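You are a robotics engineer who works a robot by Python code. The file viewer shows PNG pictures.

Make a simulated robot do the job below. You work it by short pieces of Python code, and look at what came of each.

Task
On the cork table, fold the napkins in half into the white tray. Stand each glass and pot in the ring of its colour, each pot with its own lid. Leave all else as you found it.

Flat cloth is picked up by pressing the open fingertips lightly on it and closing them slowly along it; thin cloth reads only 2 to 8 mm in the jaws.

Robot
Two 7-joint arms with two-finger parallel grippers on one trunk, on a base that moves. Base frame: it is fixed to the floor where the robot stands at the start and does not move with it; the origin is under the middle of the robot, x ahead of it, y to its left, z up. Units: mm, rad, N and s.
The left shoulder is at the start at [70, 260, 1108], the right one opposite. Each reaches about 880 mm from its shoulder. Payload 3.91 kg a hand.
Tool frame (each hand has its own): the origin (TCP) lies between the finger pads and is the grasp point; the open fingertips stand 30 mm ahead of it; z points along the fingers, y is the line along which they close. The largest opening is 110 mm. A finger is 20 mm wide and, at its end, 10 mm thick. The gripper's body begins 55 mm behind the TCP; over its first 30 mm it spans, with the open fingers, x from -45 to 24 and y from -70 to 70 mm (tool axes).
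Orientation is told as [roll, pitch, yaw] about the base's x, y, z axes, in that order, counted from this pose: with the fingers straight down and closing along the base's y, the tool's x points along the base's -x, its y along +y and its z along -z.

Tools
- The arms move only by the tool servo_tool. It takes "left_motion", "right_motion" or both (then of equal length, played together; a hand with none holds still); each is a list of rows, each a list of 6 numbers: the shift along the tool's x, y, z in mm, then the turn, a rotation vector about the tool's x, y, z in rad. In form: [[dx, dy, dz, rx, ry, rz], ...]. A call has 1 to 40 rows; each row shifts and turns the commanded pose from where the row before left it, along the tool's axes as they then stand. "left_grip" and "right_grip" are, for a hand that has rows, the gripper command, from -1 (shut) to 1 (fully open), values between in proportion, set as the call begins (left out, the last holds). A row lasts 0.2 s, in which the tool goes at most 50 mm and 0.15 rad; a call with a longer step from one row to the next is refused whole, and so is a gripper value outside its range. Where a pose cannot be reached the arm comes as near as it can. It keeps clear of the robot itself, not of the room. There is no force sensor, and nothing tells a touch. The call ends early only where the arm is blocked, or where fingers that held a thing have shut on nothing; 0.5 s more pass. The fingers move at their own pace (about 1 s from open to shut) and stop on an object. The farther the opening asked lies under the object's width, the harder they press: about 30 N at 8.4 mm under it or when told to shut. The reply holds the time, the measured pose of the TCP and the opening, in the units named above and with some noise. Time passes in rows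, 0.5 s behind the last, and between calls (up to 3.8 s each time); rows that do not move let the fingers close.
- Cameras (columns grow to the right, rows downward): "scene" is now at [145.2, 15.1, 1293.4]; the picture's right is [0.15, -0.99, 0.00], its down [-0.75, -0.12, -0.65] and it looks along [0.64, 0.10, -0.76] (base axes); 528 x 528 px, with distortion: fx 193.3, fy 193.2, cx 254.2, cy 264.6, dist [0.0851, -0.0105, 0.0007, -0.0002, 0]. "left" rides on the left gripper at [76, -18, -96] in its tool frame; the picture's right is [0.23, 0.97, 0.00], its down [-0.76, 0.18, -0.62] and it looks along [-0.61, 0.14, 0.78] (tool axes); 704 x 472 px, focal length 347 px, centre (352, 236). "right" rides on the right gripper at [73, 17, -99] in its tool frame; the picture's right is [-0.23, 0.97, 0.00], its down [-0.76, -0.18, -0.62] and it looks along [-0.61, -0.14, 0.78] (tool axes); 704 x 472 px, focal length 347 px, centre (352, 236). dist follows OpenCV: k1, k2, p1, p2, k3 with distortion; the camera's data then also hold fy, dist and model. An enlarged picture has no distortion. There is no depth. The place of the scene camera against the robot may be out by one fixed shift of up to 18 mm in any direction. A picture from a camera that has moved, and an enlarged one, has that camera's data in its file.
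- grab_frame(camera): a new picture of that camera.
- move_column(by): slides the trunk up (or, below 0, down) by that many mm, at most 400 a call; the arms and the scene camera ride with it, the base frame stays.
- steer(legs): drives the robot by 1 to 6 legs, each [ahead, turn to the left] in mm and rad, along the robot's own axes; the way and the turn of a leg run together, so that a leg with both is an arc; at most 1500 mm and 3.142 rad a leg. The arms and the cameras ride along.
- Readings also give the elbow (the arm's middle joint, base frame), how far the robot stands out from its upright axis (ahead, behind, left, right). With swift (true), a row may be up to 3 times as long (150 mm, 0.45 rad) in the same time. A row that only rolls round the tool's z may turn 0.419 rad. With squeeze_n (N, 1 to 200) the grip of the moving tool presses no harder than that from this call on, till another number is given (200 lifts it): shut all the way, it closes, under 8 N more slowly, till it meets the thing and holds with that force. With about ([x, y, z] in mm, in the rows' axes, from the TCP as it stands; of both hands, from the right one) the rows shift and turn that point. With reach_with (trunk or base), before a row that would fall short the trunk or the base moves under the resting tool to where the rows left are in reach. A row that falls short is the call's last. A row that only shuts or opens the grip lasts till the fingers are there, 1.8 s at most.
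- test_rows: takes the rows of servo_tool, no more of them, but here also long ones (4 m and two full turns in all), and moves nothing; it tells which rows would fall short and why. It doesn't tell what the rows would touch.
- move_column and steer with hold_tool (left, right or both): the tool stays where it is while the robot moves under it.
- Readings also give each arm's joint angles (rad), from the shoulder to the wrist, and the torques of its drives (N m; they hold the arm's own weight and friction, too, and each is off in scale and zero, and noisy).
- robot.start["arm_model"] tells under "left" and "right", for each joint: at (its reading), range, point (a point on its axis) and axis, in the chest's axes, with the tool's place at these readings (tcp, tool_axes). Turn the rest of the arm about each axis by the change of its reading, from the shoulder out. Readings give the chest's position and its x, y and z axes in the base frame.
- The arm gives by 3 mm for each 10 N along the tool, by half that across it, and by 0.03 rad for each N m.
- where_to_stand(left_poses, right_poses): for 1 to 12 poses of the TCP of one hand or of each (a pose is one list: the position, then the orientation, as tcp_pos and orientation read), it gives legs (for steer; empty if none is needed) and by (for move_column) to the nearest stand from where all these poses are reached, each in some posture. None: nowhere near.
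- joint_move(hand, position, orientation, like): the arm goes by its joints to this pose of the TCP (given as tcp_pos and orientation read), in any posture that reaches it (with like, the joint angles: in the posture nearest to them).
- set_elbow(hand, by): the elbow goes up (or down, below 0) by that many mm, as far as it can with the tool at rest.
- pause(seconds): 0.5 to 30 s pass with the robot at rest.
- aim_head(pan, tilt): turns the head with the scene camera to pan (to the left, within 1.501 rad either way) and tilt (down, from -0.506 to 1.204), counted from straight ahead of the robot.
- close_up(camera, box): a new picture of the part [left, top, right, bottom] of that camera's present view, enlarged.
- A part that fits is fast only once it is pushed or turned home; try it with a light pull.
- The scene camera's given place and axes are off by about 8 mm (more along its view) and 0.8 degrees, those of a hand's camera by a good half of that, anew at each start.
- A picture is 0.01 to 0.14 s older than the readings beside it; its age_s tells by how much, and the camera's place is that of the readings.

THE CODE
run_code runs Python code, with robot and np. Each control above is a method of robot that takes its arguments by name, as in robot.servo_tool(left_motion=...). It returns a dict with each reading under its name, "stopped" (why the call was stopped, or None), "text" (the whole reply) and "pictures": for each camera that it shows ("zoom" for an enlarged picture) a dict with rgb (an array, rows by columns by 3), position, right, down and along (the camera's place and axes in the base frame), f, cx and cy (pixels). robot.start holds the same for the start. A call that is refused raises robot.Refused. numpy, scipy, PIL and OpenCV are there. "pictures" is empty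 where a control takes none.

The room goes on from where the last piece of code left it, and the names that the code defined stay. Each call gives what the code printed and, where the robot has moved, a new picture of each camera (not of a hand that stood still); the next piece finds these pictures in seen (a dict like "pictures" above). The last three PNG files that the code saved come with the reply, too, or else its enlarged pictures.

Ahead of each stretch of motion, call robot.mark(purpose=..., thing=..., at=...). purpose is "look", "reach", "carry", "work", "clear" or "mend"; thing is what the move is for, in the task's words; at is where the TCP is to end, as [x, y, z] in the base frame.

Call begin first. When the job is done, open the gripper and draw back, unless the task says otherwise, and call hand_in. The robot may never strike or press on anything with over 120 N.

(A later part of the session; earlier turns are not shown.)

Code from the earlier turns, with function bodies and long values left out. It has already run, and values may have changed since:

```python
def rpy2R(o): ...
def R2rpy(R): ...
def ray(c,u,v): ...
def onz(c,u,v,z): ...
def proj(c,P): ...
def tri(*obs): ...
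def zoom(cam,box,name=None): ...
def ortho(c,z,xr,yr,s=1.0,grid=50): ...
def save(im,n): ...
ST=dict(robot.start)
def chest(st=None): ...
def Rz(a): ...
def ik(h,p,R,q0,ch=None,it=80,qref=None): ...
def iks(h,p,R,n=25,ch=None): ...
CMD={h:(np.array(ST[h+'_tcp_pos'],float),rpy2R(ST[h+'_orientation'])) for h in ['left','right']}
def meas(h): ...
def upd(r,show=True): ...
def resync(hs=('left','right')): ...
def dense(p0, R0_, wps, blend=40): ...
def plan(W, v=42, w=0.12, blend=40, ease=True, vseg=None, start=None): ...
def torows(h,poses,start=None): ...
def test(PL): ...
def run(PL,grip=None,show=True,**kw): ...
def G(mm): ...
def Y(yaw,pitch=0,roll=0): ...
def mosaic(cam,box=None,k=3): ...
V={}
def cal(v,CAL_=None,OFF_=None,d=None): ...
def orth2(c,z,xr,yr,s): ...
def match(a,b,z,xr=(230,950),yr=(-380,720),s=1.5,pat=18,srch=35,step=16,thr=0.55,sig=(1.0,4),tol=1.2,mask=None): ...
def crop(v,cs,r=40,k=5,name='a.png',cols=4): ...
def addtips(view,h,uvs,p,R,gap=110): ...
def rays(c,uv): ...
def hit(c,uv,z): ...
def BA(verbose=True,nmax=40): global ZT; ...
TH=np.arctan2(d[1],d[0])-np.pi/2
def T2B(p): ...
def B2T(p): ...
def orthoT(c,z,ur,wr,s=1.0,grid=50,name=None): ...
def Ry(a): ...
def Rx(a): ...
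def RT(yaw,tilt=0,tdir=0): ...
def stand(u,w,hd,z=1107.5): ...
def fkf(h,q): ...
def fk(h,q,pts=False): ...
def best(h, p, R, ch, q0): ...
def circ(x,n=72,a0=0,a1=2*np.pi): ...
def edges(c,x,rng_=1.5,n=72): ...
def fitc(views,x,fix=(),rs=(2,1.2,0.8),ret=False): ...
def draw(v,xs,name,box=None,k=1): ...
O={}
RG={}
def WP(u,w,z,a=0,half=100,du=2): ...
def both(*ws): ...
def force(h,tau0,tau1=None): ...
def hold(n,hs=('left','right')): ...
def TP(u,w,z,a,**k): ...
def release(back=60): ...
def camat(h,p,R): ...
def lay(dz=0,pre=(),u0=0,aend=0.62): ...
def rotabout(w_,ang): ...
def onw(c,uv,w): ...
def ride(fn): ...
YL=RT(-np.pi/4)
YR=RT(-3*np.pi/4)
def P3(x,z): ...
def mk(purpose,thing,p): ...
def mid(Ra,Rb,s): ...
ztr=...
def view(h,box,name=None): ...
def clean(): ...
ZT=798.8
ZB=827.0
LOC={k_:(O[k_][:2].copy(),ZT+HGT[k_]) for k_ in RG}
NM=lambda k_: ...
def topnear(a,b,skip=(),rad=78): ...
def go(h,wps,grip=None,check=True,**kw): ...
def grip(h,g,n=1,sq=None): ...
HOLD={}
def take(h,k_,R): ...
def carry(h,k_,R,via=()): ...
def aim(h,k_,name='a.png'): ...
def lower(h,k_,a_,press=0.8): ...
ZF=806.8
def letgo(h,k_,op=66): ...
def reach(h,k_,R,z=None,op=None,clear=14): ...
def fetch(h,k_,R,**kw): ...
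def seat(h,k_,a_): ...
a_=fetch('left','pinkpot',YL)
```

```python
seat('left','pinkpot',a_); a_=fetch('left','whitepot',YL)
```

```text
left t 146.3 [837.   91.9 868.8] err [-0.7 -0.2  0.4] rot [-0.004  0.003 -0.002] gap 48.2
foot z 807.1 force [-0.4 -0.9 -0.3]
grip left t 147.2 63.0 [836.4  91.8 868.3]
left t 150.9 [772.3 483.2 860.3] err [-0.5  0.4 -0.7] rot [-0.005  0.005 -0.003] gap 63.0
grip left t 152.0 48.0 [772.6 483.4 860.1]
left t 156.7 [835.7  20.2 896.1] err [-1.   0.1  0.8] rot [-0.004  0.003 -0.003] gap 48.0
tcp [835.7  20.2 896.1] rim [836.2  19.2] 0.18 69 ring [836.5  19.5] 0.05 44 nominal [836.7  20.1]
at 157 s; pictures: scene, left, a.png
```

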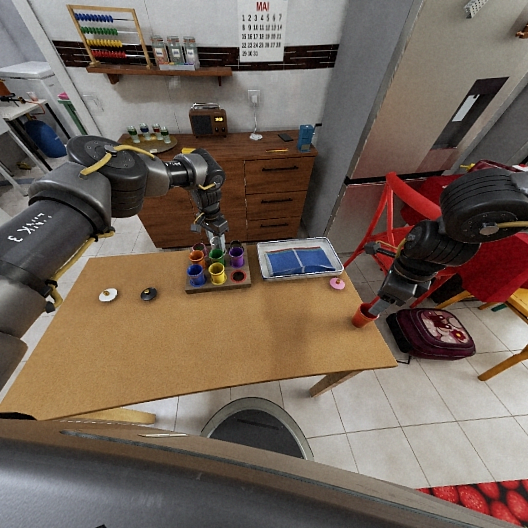

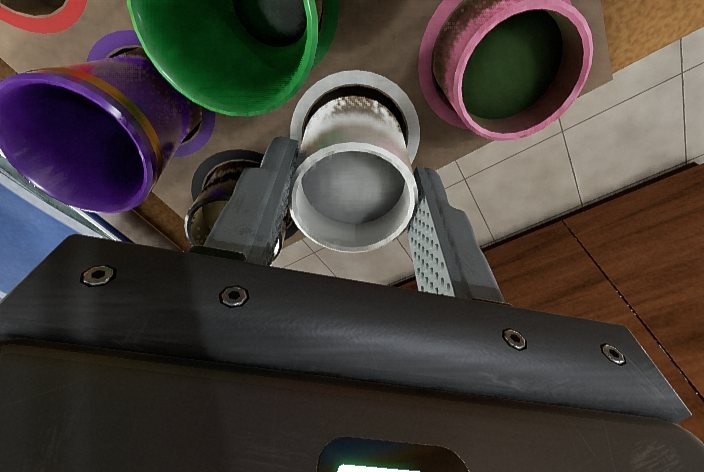

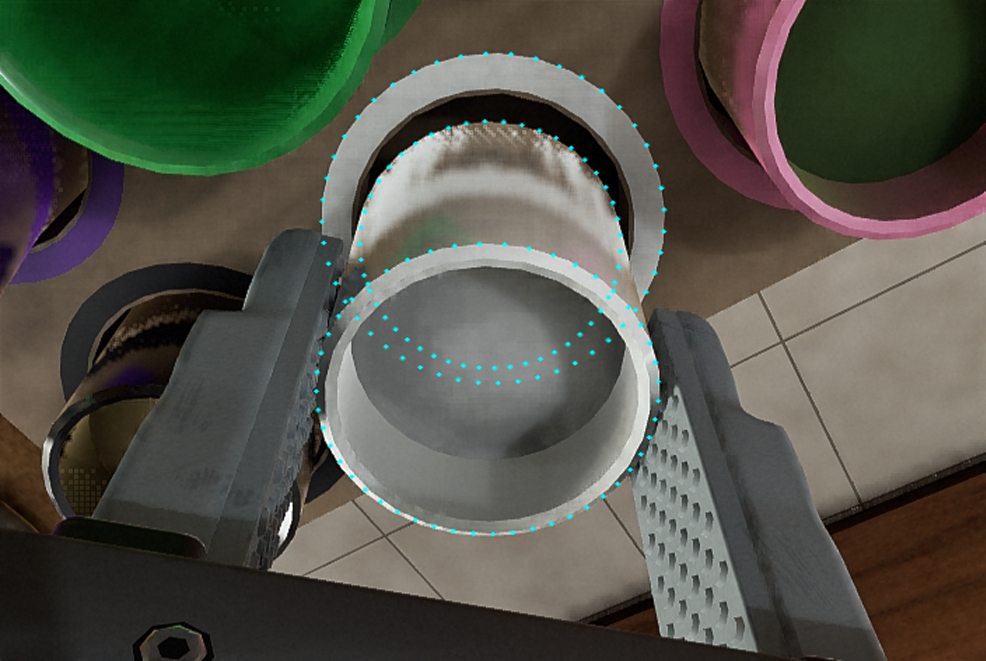

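```python
x0=O['pinklid'][:2]
xs=[np.r_[x0,825.8,6.3],np.r_[x0,812.5,6.5],np.r_[x0,809.5,25.4],np.r_[x0,805.5,25.4]]
c=cal(V['R4']); u0,v0=proj(c,P3(x0,812)).astype(int)
draw('R4',xs,'a.png',[max(u0-170,0),v0-130,u0+170,v0+110],3.5)
c=cal(V['S1']); u0,v0=proj(c,P3(x0,812)).astype(int); draw('S1',[],'b.png',[u0-60,v0-45,u0+60,v0+50],6)
V['S3']=dict(zoom('scene',[90,265,178,325]),cam='scene'); save(V['S3']['rgb'],'c.png')
```

```text
at 157 s; pictures: a.png, b.png, c.png
```

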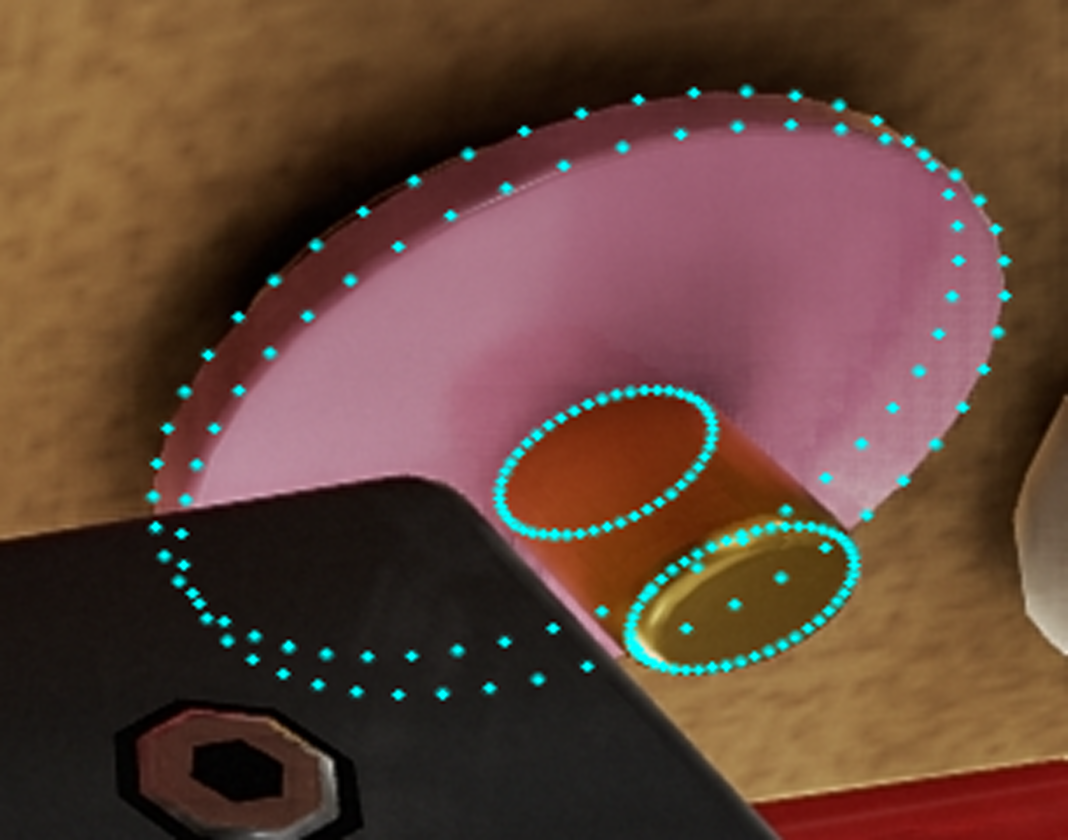

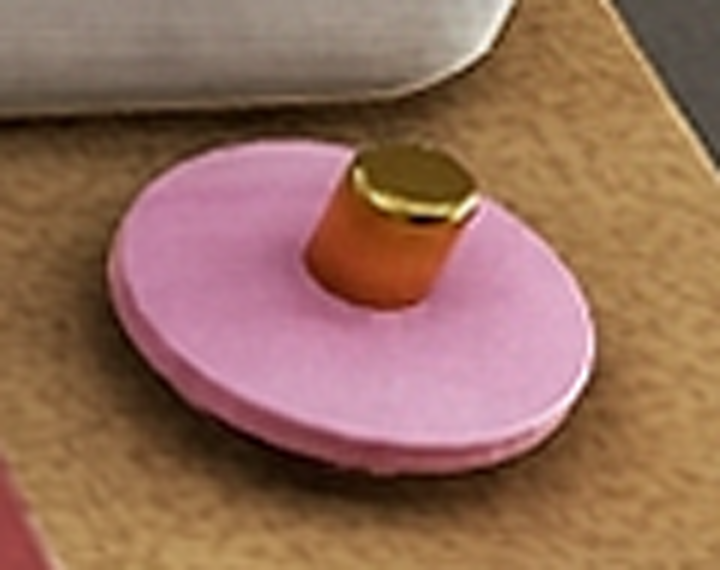

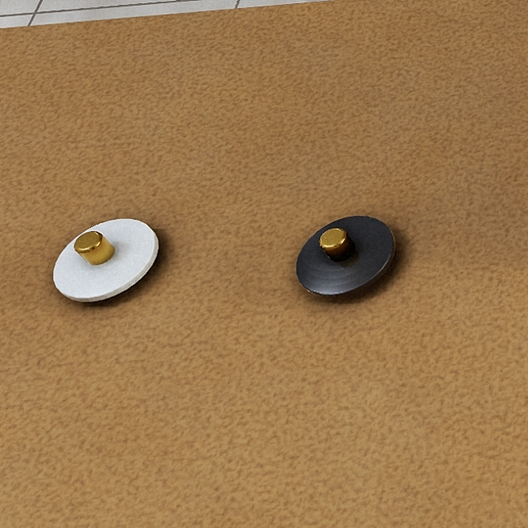

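```python
seat('left','whitepot',a_)
c=view('left',[190,50,520,300]); POT={}
POT['whitepot']=fitc([c],np.r_[RG['whitepot'][:2],ZF+52,24.3],fix=(2,3),rs=(1.5,0.8,0.5)); rg=fitc([c],np.r_[RG['whitepot'][:2],ZB,33],fix=(2,3),rs=(1.2,0.6)); print(POT,rg)
def reachlid(h,k_,R,op=34):
    a=B2T(CMD[h][0]); b=O[k_]; zc=topnear(a,b,rad=90)+30+14
    mk('reach',NM(k_),P3(b,845))
    go(h,[(P3(a,zc+6),CMD[h][1]),(T2B([*(a[:2]*0.25+b[:2]*0.75),zc+6]),R),(P3(b,885),R),(P3(b,858),R),(P3(b,845.3),R)],vseg=[30,42,36,24,12],blend=[18,30,15,0],grip=G(op))
```

```text
left t 157.9 [835.7  19.9 868.3] err [-1.3 -0.5  1.8] rot [-0.002  0.001 -0.003] gap 48.0
foot z 807.0 force [-1.3  0.   6.8]
grip left t 158.7 63.0 [835.7  19.7 867.1]
{'whitepot': array([835.926,  18.554, 858.8  ,  24.3  ])} [836.463  19.531 827.     33.   ]
at 159 s; pictures: scene, left, 295_zoom.png
```

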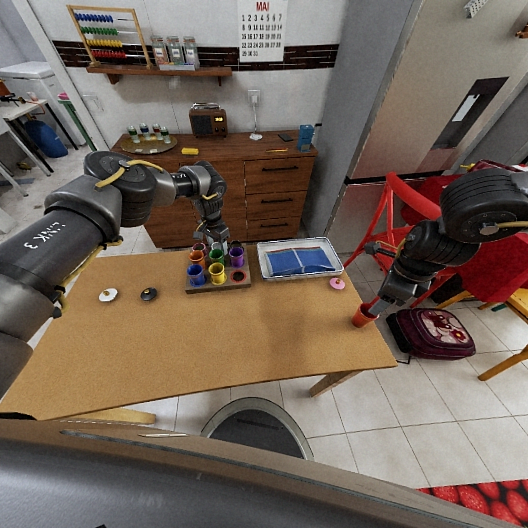

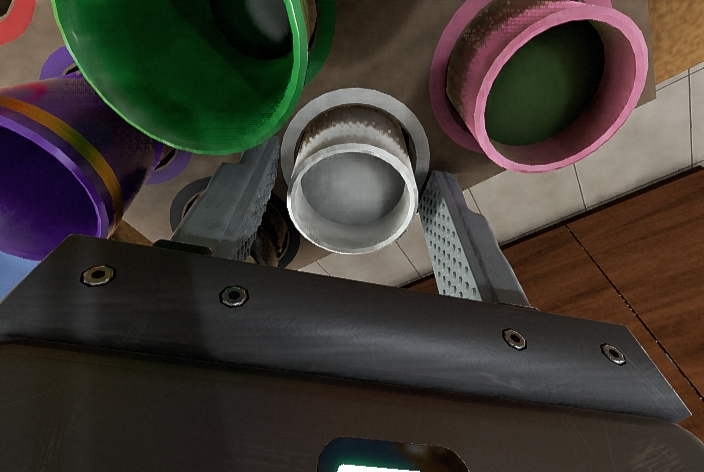

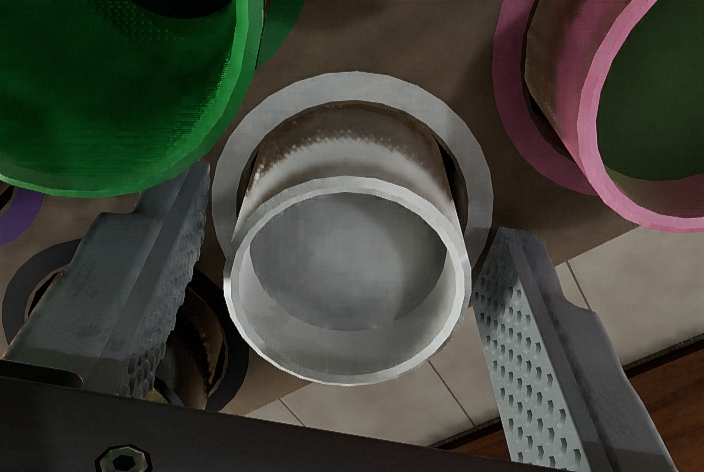

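```python
c=view('left',[400,0,704,204]); POT['pinkpot']=fitc([c],np.r_[RG['pinkpot'][:2],ZF+52,24.3],fix=(2,3),rs=(1.5,0.8,0.5)); print(POT['pinkpot'],fitc([c],np.r_[RG['pinkpot'][:2],ZB,33],fix=(2,3),rs=(1.2,0.6)))
POT['blackpot']=np.r_[RG['blackpot'][:2],ZF+52,24.3]
def reachlid(h,k_,R,op=None):
    a=B2T(CMD[h][0]); b=O[k_]; zc=topnear(a,b,rad=90)+30+14
    mk('reach',NM(k_),P3(b,845))
    go(h,[(P3(a,zc+6),CMD[h][1]),(T2B([*(a[:2]*0.2+b[:2]*0.8),zc+6]),R),(P3(b,890),R),(P3(b,858),R),(P3(b,845.6),R)],vseg=[30,42,36,24,12],blend=[18,30,15,0],grip=None if op is None else G(op))
def takelid(h,k_):
    grip(h,-1,1,25); HOLD[h]=(k_,meas(h)[0][2]-ZT); assert 9<ST[h+'_finger_gap']<16
def carrylid(h,k_,R,via=()):
    pk=k_.replace('lid','pot'); a=B2T(CMD[h][0]); b=POT[pk]; off=HOLD[h][1]
    zc=topnear(a,b,[k_])+16+off
    mk('carry',NM(k_),P3(b,ZF+52-6.7+off))
    go(h,[(P3(a,zc+6),R)]+list(via)+[(P3(b,zc+6),R),(P3(b,ZF+52+8+off),R)],vseg=[30]+[38]*(len(via)+1)+[20],blend=[45]+[30]*len(via)+[20],w=0.1)
def aimlid(h,k_,name='a.png'):
    pk=k_.replace('lid','pot'); off=HOLD[h][1]; p=B2T(meas(h)[0]); zf=p[2]-off
    c=view(h,[220,50,490,231])
    lid=fitc([c],[p[0],p[1],zf+10.7,25.4],fix=(2,3),rs=(1.2,0.7,0.5),ret=True)
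    rim=fitc([c],POT[pk],fix=(2,3),rs=(1.2,0.7,0.5),ret=True)
    print('tcp',p.round(1),'lid',lid[0].round(1),round(lid[1],2),lid[2],'pot',rim[0].round(1),round(rim[1],2),rim[2],'prior',POT[pk][:2].round(1))
    draw(c,[lid[0],rim[0],np.r_[lid[0][:2],zf+6.7,25.4]],name,k=1.5); clean()
    return lid[0][:2],rim[0][:2],c
reachlid('left','blacklid',YL); takelid('left','blacklid'); carrylid('left','blacklid',YL); a_=aimlid('left','blacklid')
```

```text
[837.022  91.836 858.8    24.3  ] [836.672  91.724 827.     33.   ]
left t 161.7 [675.9 261.7 845.7] err [-1.  -0.   0.1] rot [-0.002  0.004 -0.003] gap 63.0
grip left t 163.6 12.5 [675.6 261.2 845.6]
left t 167.3 [835.4 -52.5 913.5] err [-1.3 -0.5 -0.1] rot [-0.002  0.001 -0.001] gap 12.5
tcp [835.4 -52.5 913.5] lid [835.2 -52.7 877.4  25.4] 0.11 50 pot [836.5 -52.5 858.8  24.3] 0.09 34 prior [836.8 -52. ]
at 167 s; pictures: scene, left, a.png
```

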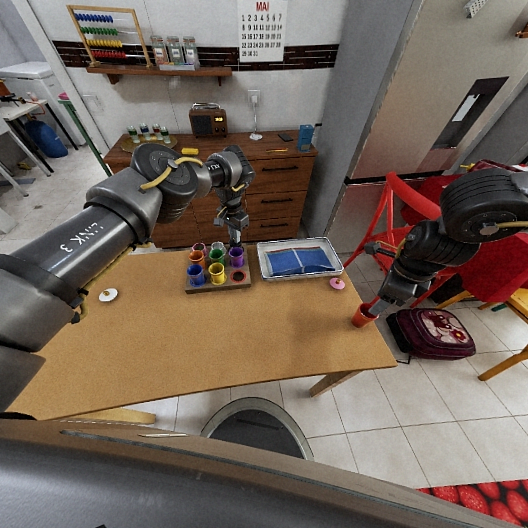

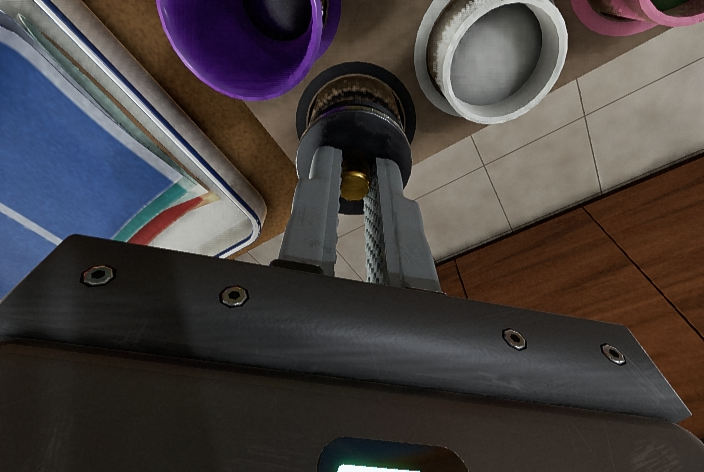

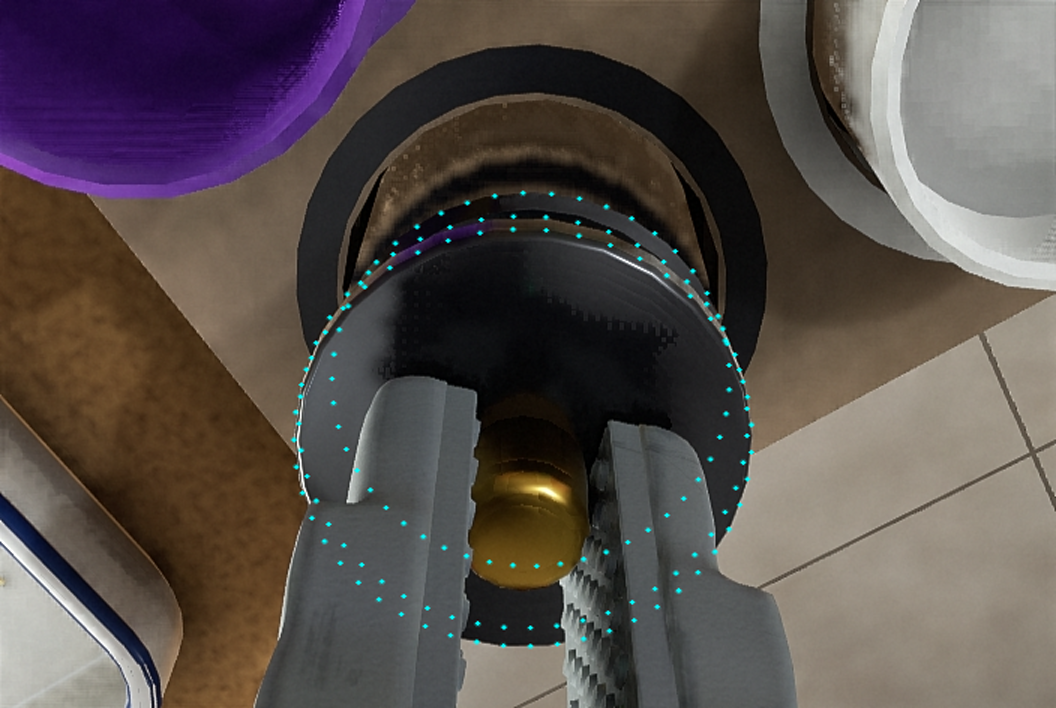

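```python
def lowerlid(h,k_,a_,press=1.2):
    d=a_[1]-a_[0]; assert np.linalg.norm(d)<4
    p,R=CMD[h]; q=B2T(p); dz=(ZF+52-6.7+HOLD[h][1]-press)-meas(h)[0][2]
    tau0=ST[h+'_joint torques']
    go(h,[(T2B([q[0]+d[0],q[1]+d[1],q[2]-4]),R),(T2B([q[0]+d[0],q[1]+d[1],q[2]+dz]),R)],vseg=[5,5],blend=0,ease=False,check=False)
    f=meas(h)[0][2]-HOLD[h][1]+6.7; print('flange z',round(f,1),'rim',ZF+52,'force',force(h,tau0)); return tau0,f
tau0,f=lowerlid('left','blacklid',a_)
c=view('left',[220,50,490,231],'a.png')
```

```text
left t 168.5 [836.8 -52.6 899.4] err [-1.3 -0.8  1.6] rot [-0.002  0.001 -0.001] gap 12.5
flange z 859.3 rim 858.8 force [-2.5  0.1  6.1]
at 169 s; pictures: scene, left, a.png
```

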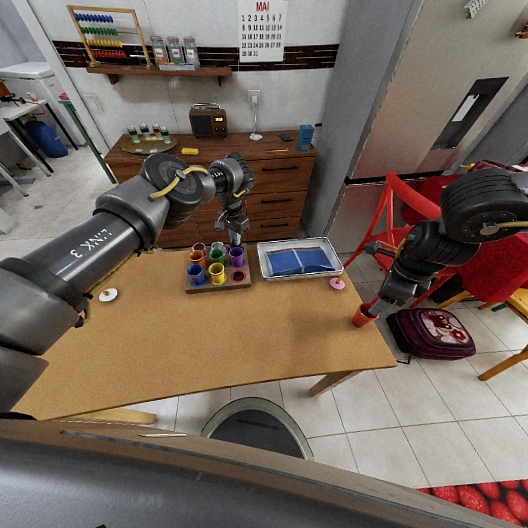

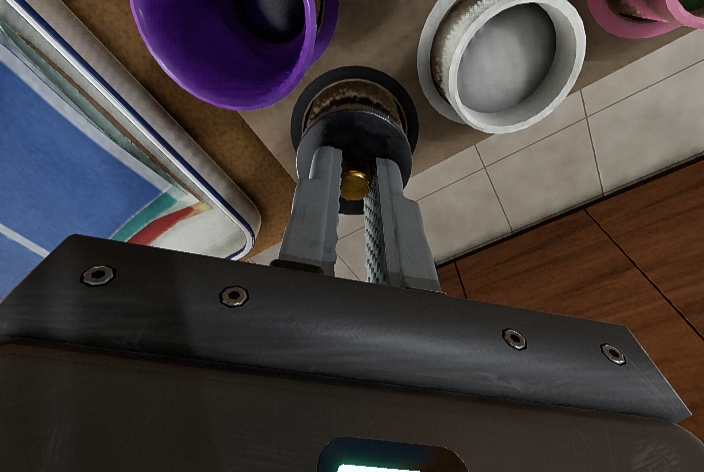

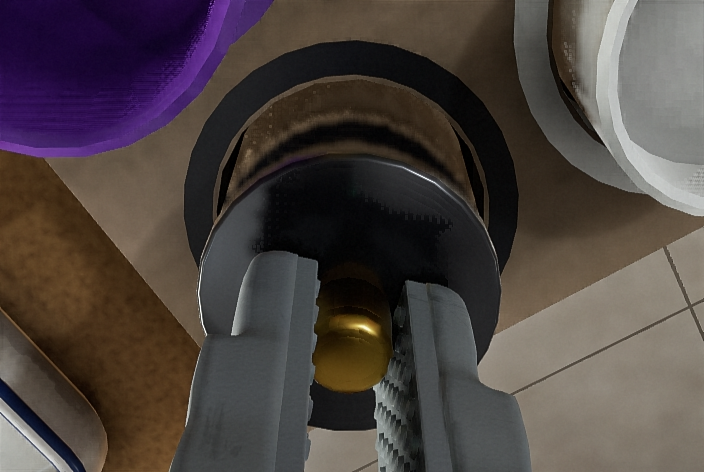

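```python
p0,R_=CMD['left']; z_seat=meas('left')[0][2]
mk('work','black lid',p0)
go('left',[(p0-[0,0,13.5],R_)],v=4.5,ease=False,check=False)
print('sank',round(z_seat-meas('left')[0][2],1),'force',force('left',tau0))
c=view('left',[220,50,490,231]); p=B2T(meas('left')[0])
lid=fitc([c],[*a_[1],ZF+52+4.4,25.4],fix=(3,),rs=(1.2,0.7,0.5),ret=True); print(lid); draw(c,[lid[0]],'a.png',k=1.5); clean()
```

```text
left t 169.6 [836.6 -52.7 898. ] err [-1.5 -0.8 13.7] rot [-0.002 -0.009  0.   ] gap 12.6
sank 1.4 force [-3.6 -0.3 34.7]
(array([836.71 , -52.855, 862.629,  25.4  ]), np.float64(0.12131705796898729), 48)
at 170 s; pictures: scene, a.png
```

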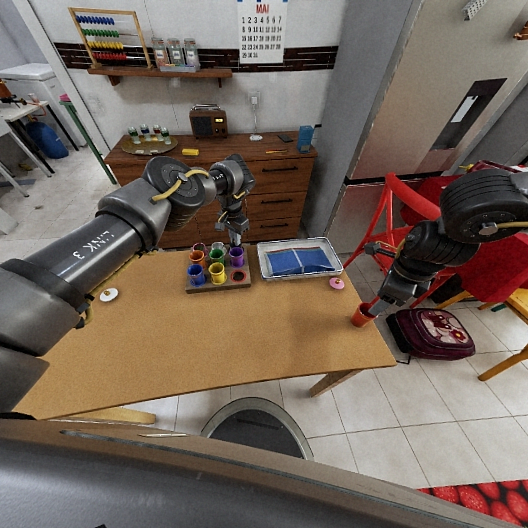

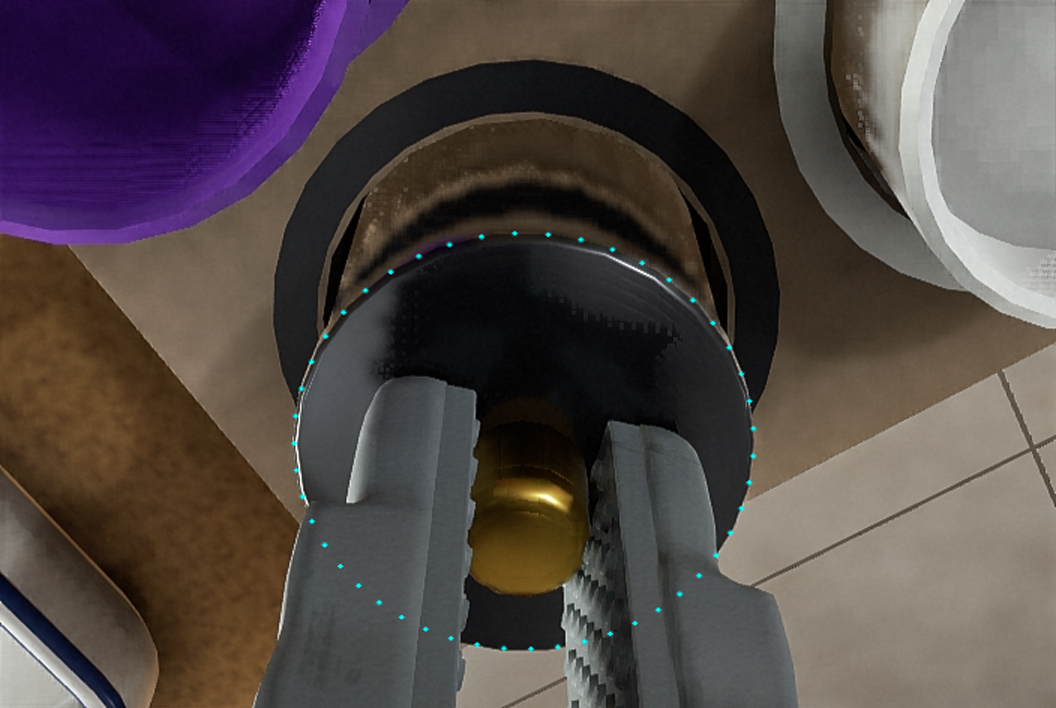

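```python
go('left',[(p0+[0,0,9],R_)],v=9,ease=False,check=False)
c=view('left',[220,50,490,231],'a.png'); z=zoom('scene',[205,215,265,275],'b.png')
```

```text
left t 170.6 [836.5 -52.3 907.5] err [-1.6 -0.5  0.7] rot [-0.002  0.001 -0.003] gap 12.6
at 171 s; pictures: scene, left, a.png, b.png
```

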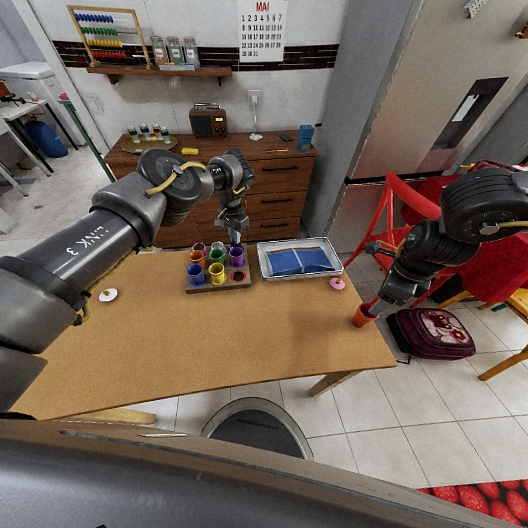

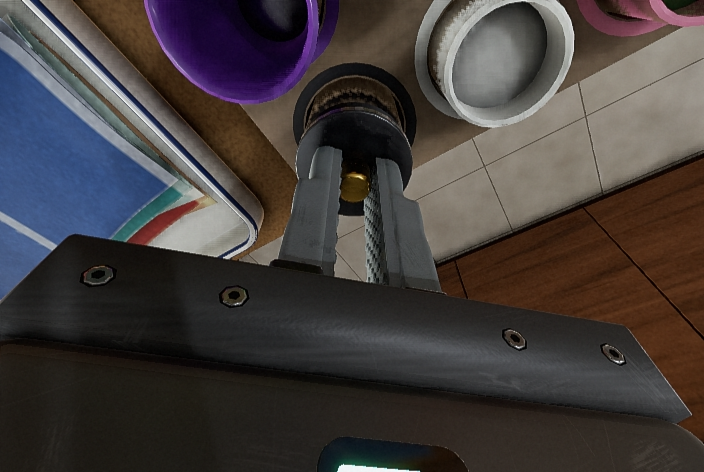

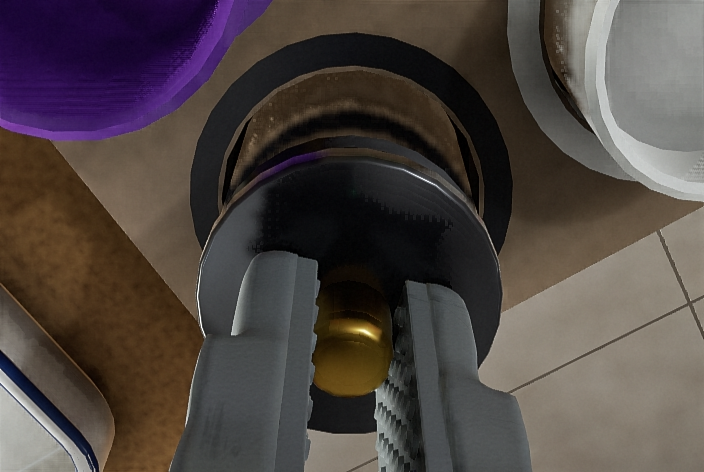

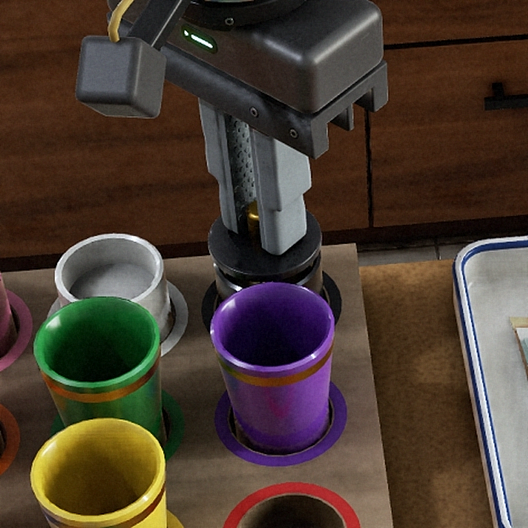

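```python
mk('carry','black lid',p0)
go('left',[(p0+[0,0,-0.3],R_)],v=5,ease=False,check=False); print('flange',round(meas('left')[0][2]-HOLD['left'][1]+6.7,1),force('left',tau0))
assert meas('left')[0][2]<z_seat+0.8
def letlid(h,k_,op=34):
    p,R=CMD[h]; mk('clear',NM(k_),p+[0,0,40]); grip(h,G(op),1)
    pk=k_.replace('lid','pot'); LOC[k_]=(RG[pk][:2].copy(),ZF+52+21); HOLD.pop(h,None)
letlid('left','blacklid')
reachlid('left','whitelid',YL); takelid('left','whitelid'); carrylid('left','whitelid',YL); a_=aimlid('left','whitelid')
```

```text
left t 171.4 [836.8 -52.3 898.2] err [-1.3 -0.5  0.7] rot [-0.002  0.001 -0.001] gap 12.6
flange 858.1 [-1.4  0.3  2.7]
grip left t 172.4 33.6 [836.9 -52.5 898.1]
left t 176.3 [690.3 392.6 845.1] err [-0.4  0.1 -0.5] rot [-0.003  0.004 -0.003] gap 33.6
grip left t 177.4 12.6 [690.4 392.8 845.2]
left t 181.3 [835.1  17.4 913.5] err [-0.9 -1.2  0.3] rot [-0.001  0.003 -0.001] gap 12.6
tcp [835.1  17.4 913.5] lid [834.5  17.2 877.8  25.4] 0.12 47 pot [836.1  18.9 858.8  24.3] 0.07 33 prior [835.9  18.6]
at 181 s; pictures: scene, left, a.png
```

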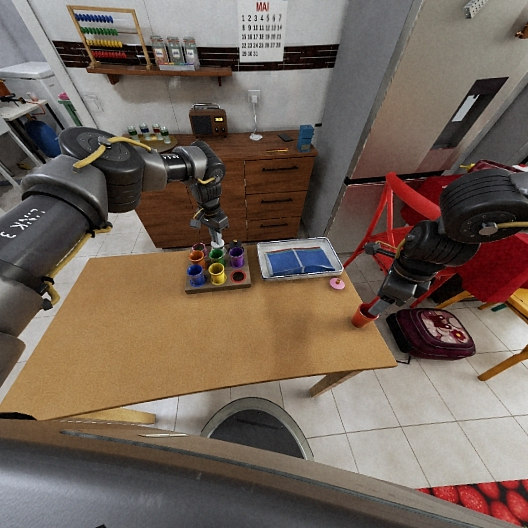

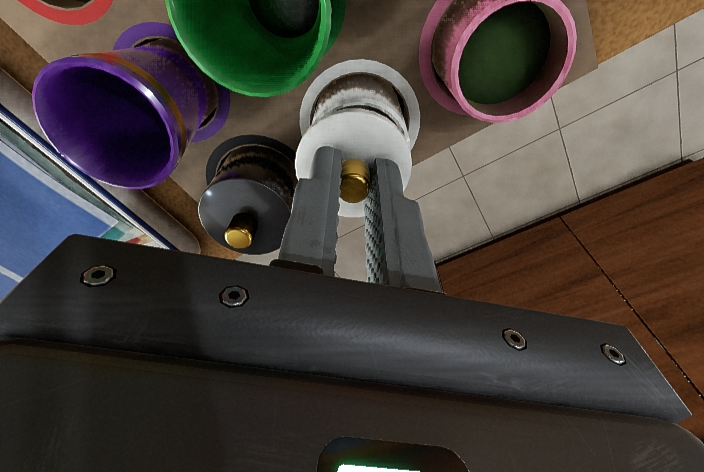

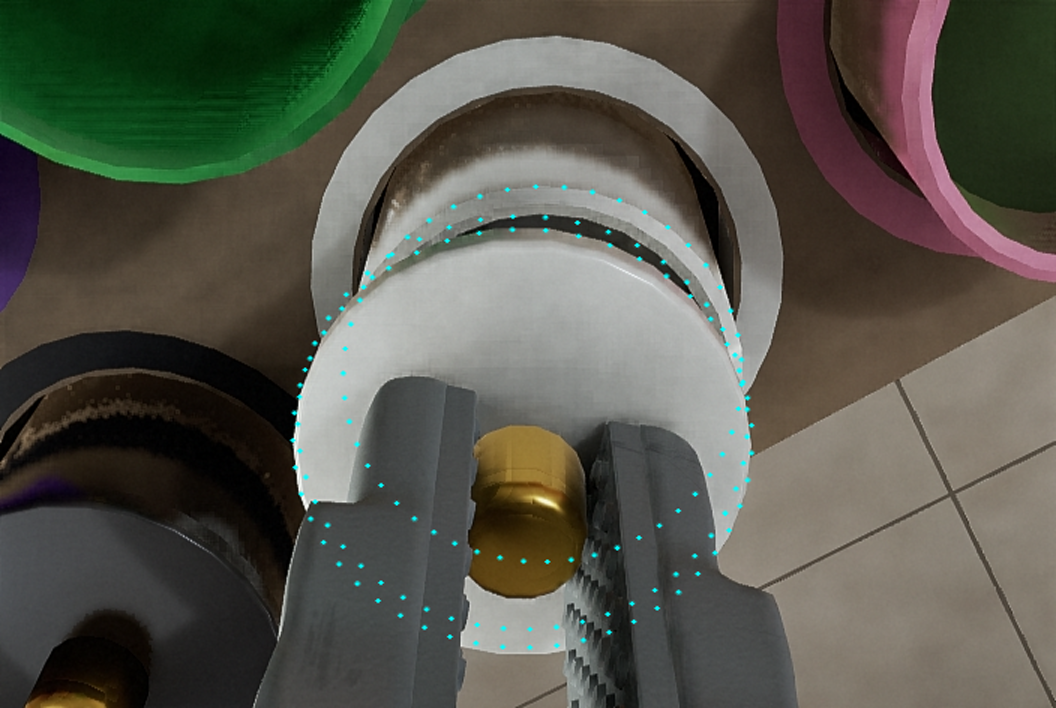

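```python
a_=(np.array([835.4,16.6]),a_[1])
tau0,f=lowerlid('left','whitelid',a_,press=1.0)
assert abs(f-858.8)<1.5
letlid('left','whitelid')
c=view('left',[220,50,490,231],'a.png')
```

```text
left t 182.5 [836.   20.6 898.7] err [-0.7 -0.3  1.5] rot [-0.002  0.001 -0.001] gap 12.6
flange z 859.0 rim 858.8 force [1.1 0.2 2.3]
grip left t 183.3 33.6 [836.1  20.4 897.4]
at 183 s; pictures: scene, left, a.png
```

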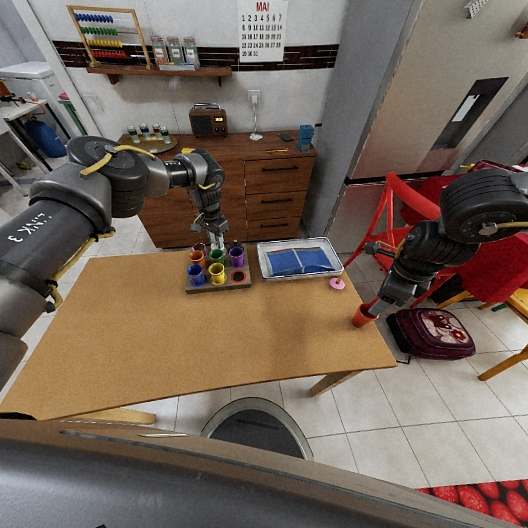

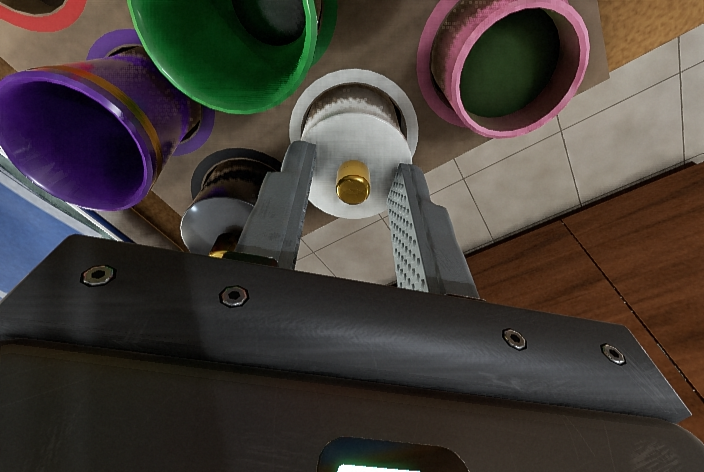

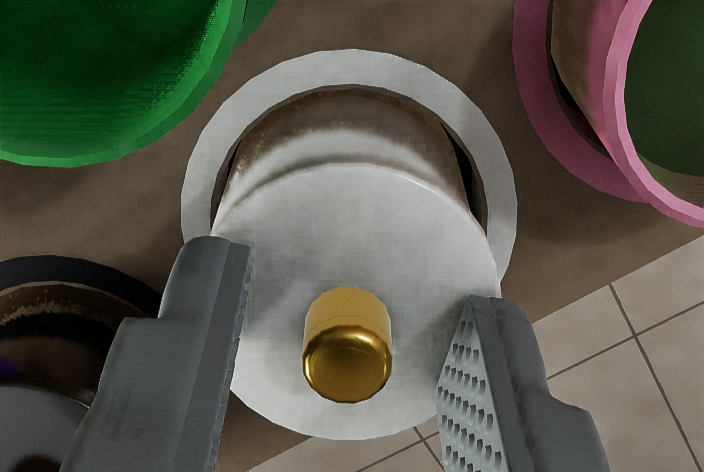

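```python
cl=camat('left',T2B([768.6,-52.7,919.]),YL)
X,e=tri((cl,22,236),(cal(ztr),264,247)); print('curl at mid stripe',B2T(X).round(),e.round(1))
resync(['right'])
pl_=B2T(CMD['left'][0]); g=np.array([494.8,-419.8])
PL=plan({'left':[(P3(pl_,965),YL),(T2B([700,150,985]),YL),(T2B([590,260,985]),YL)],
         'right':[(P3(g,945),YR),(P3(g,905),YR),(P3(g,884),YR)]},vseg=[30,42,42],blend=[25,40])
r=test(PL)
if 'every row' in r['text']:
    mk('reach','red glass',P3(g,884)); run(PL); take('right','red',YR)
```

```text
curl at mid stripe [ 715. -305.  826.] [3. 3.]
every row is in reach
t 186.2 stopped: None
  left [521.7 379.5 985.5] [-0.004 -0.002 -0.574] gap 33.6 err [0.4 0.1 0.5] q [ 2.08  1.14 -2.14  2.34 -1.36  0.08  2.2 ]
  right [ 573.1 -305.5  884.5] [-0.004  0.    -2.14 ] gap 65.9 err [ 0.4 -0.4  0.5] q [ 1.75  0.65 -2.16  2.   -1.07 -0.06 -1.33]
grip right t 188.5 50.1 [ 494.9 -420.2  884.2]
at 189 s; pictures: scene, right, left
```

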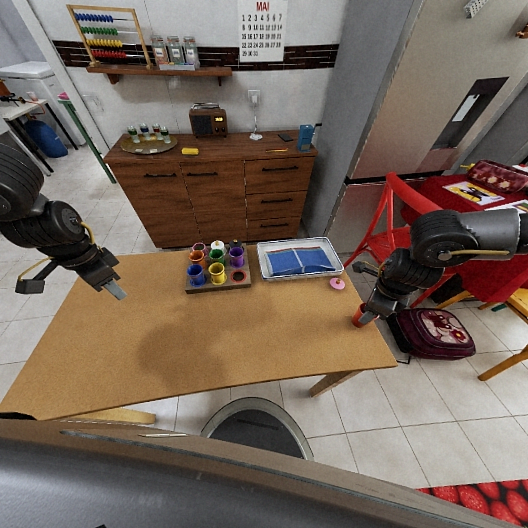

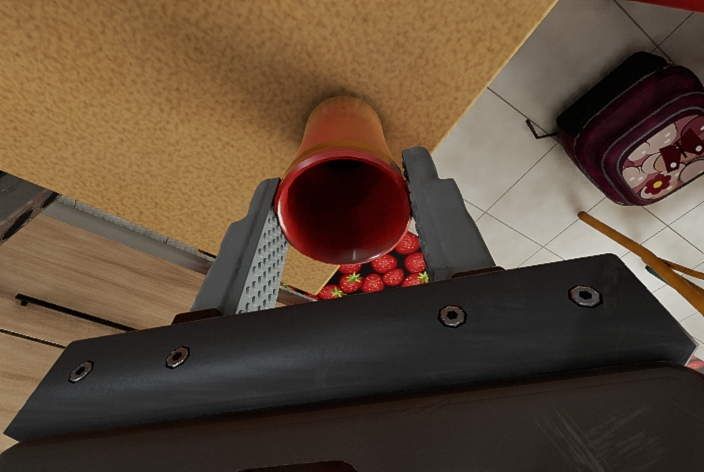

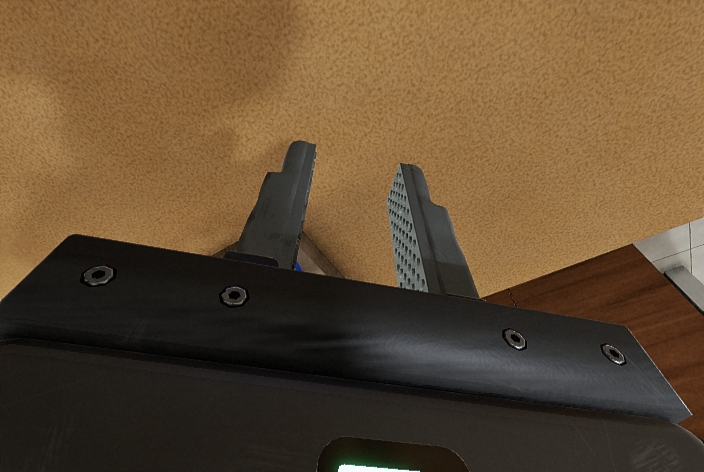

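```python
D2=0.75
mk('carry','red glass',P3(RG['red'],892))
go('right',[(P3(g,905),YR),(P3(g,942),RT(-3*np.pi/4-D2))],vseg=[18,25],w=0.14,blend=10)
ride(lambda:robot.steer(legs=[[0,D2]])); resync()
print(np.arctan2(chest()[1][1,0],chest()[1][0,0])-TH, ST['right_joint angles'])
b=RG['red']; off=HOLD['right'][1]
go('right',[(P3(b,942),YR),(P3(b,ZB+7+off),YR)],vseg=[25,16],blend=12)
a_=aim('right','red')
```

```text
right t 190.5 [ 495.2 -419.9  941.2] err [ 0.4 -0.1 -0.8] rot [-0.001  0.005 -0.003] gap 50.1
None [133.3, -2.6, 0.705] [131.4, -2.3, 1225.1]
left [262.9 498.4 985.2] cmd-meas [-0.  -0.  -0.3] [0.003 0.    0.001] 33.6
right [662.5 -60.1 941.5] cmd-meas [-0.8 -0.4  0.7] [ 0.003  0.    -0.004] 50.1
0.4881156235688854 [1.848, 0.681, -2.079, 2.068, -1.183, 0.037, -0.541]
right t 194.5 [700.7 -52.4 919.7] err [ 0.2 -0.4  0.3] rot [-0.003 -0.001  0.004] gap 50.1
tcp [700.7 -52.4 919.7] rim [700.5 -53.2] 0.08 63 ring [699.2 -52.7] 0.05 57 nominal [700.5 -51.9]
at 194 s; pictures: scene, right, left, a.png
```

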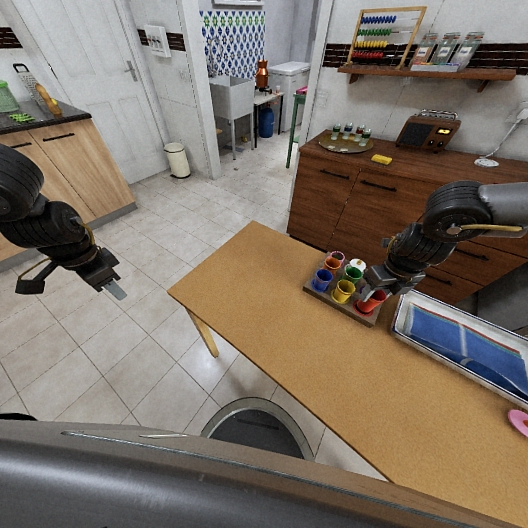

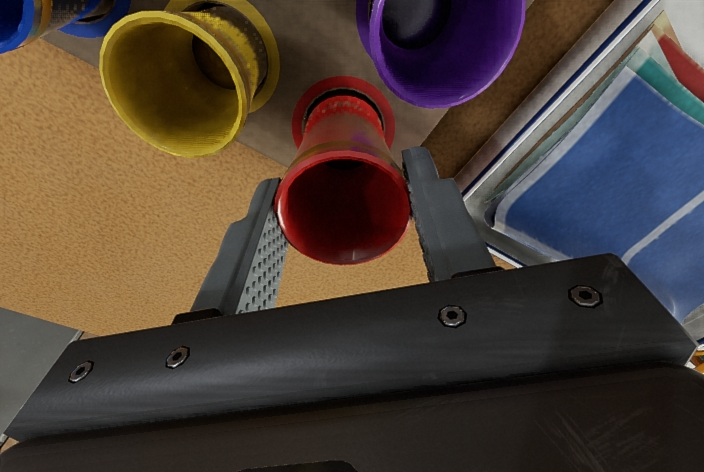

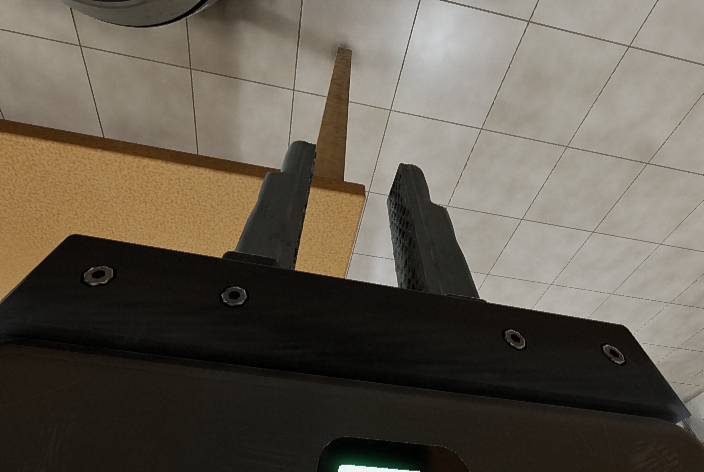

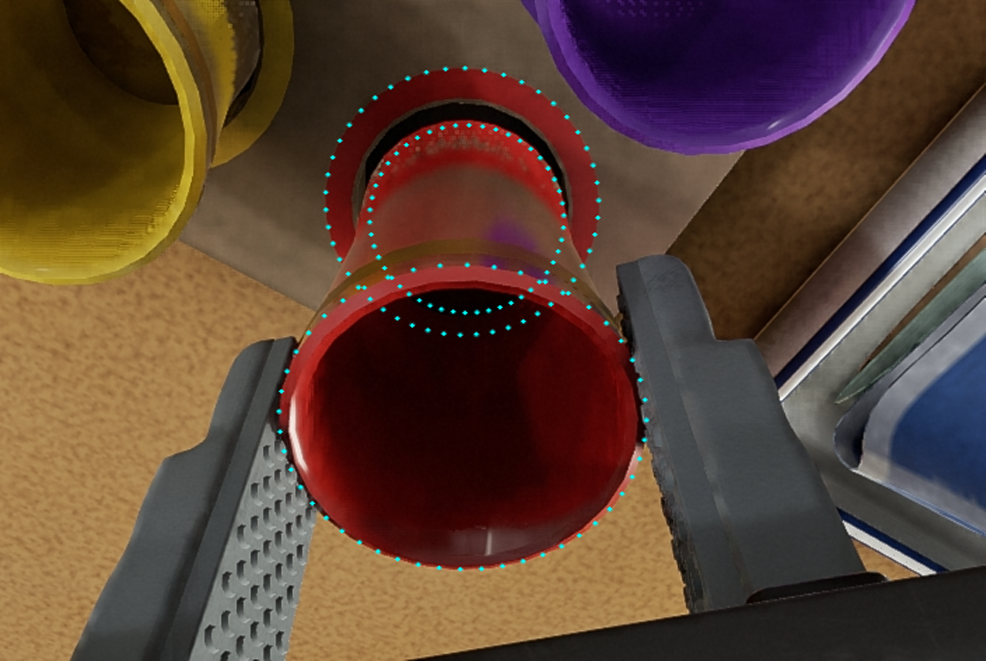

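```python
a_=(a_[0]+np.array([0.5,0.5]),a_[1])
seat('right','red',a_)
a=B2T(CMD['right'][0]); b=O['pinklid']; pp=POT['pinkpot']
W1=[(P3(a,932),YR)]
W2=[(T2B([660,-250,925]),YR),(P3(b,885),YR),(P3(b,858),YR),(P3(b,845.4),YR)]
W3=[(P3(b,880),YR),(T2B([690,-280,945]),YR),(T2B([750,-120,955]),YR),(P3(pp,955),YR),(P3(pp,913),YR)]
PL=plan({'right':W1+W2+W3},v=50,blend=0,ease=False); print(len(PL['right'])); test(PL)
```

```text
right t 195.7 [698.8 -51.9 892. ] err [0.1 0.1 0.9] rot [-0.003 -0.001  0.004] gap 50.1
foot z 806.6 force [1.  0.6 3.4]
grip right t 196.3 66.1 [698.5 -52.4 890.6]
22
every row is in reach
at 196 s; pictures: scene, right
```

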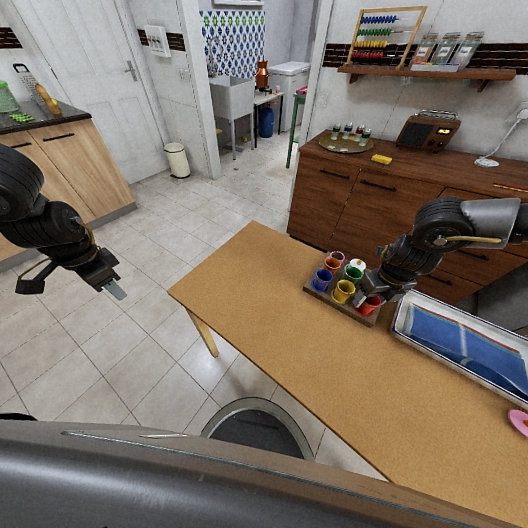

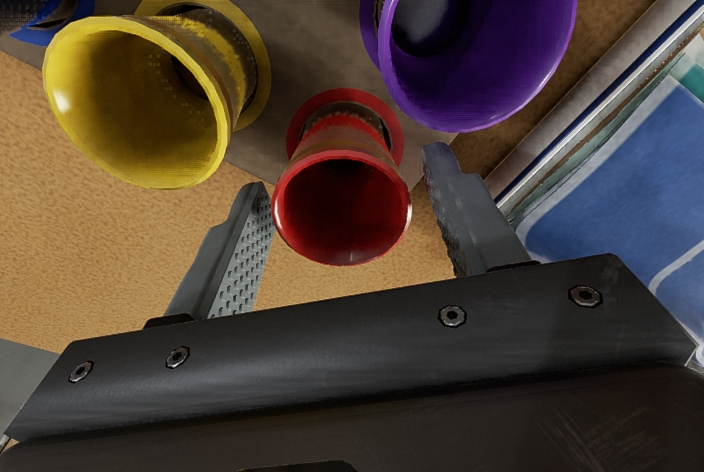

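```python
go('right',W1,v=24,check=False)
V['R7']=mosaic('right',box=[420,0,704,330],k=2); save(V['R7']['rgb'],'a.png')
mk('reach','pink lid',P3(b,845))
go('right',W2,vseg=[42,36,24,12],blend=[50,20,0],grip=G(34))
takelid('right','pinklid')
```

```text
right t 197.4 [698.8 -52.7 931.5] err [ 0.  -0.7 -0.5] rot [-0.003 -0.001 -0.001] gap 66.1
right t 200.9 [ 638.3 -409.5  845. ] err [-0.4  0.1 -0.4] rot [ 0.001 -0.003 -0.001] gap 33.0
grip right t 202.2 12.5 [ 638.4 -409.4  845.7]
at 202 s; pictures: scene, right, a.png
```

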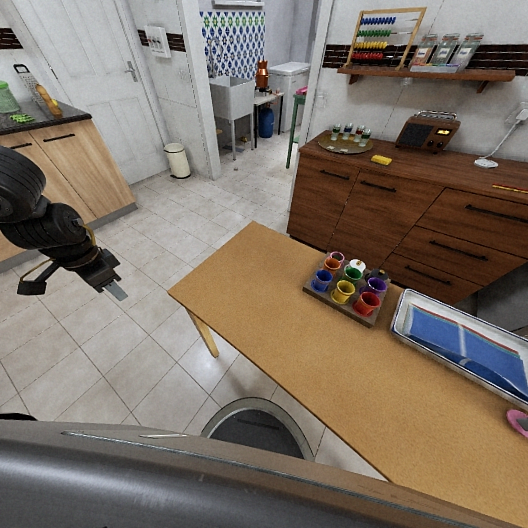

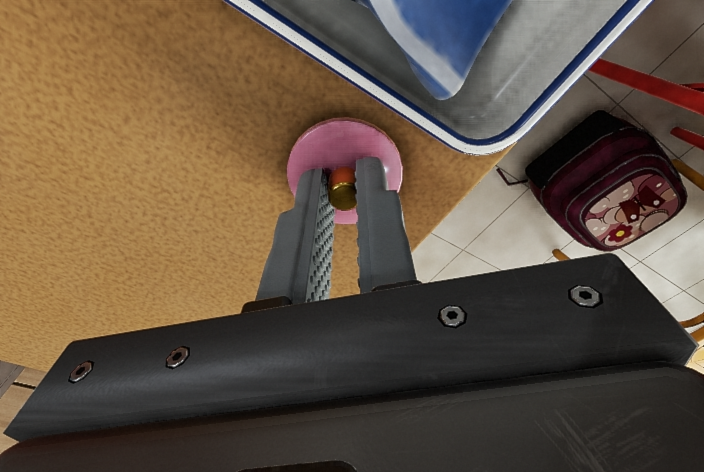

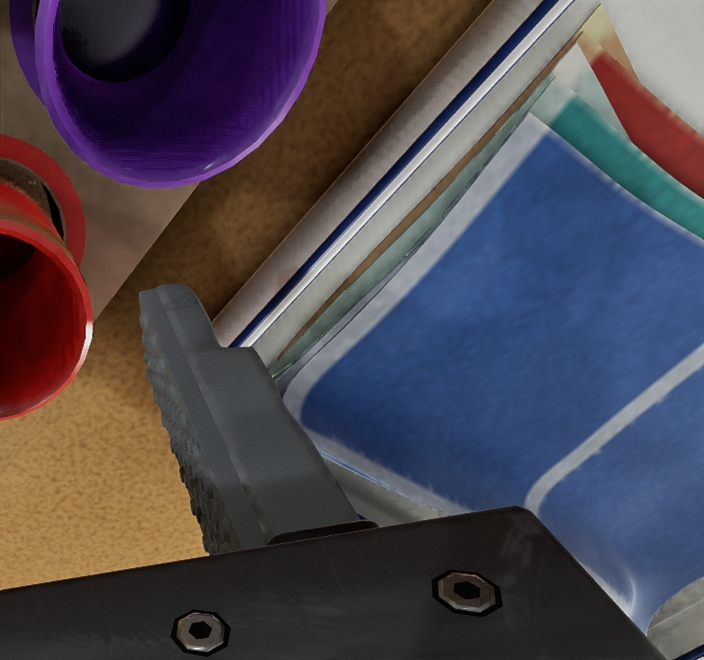

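```python
off=HOLD['right'][1]
W3=[(P3(b,892),YR),(T2B([690,-280,948]),YR),(T2B([750,-120,956]),YR),(P3(pp,956),YR),(P3(pp,ZF+52+8+off),YR)]
mk('carry','pink lid',P3(pp,899))
go('right',W3,vseg=[24,38,40,38,20],blend=[14,50,50,20])
a_=aimlid('right','pinklid')
```

```text
right t 206.5 [837.5  92.8 914. ] err [0.5 0.9 0.3] rot [ 0.001 -0.003 -0.001] gap 12.5
tcp [837.5  92.8 914. ] lid [837.6  92.  877.8  25.4] 0.08 48 pot [836.6  91.7 858.8  24.3] 0.07 19 prior [837.   91.8]
at 207 s; pictures: scene, right, a.png
```

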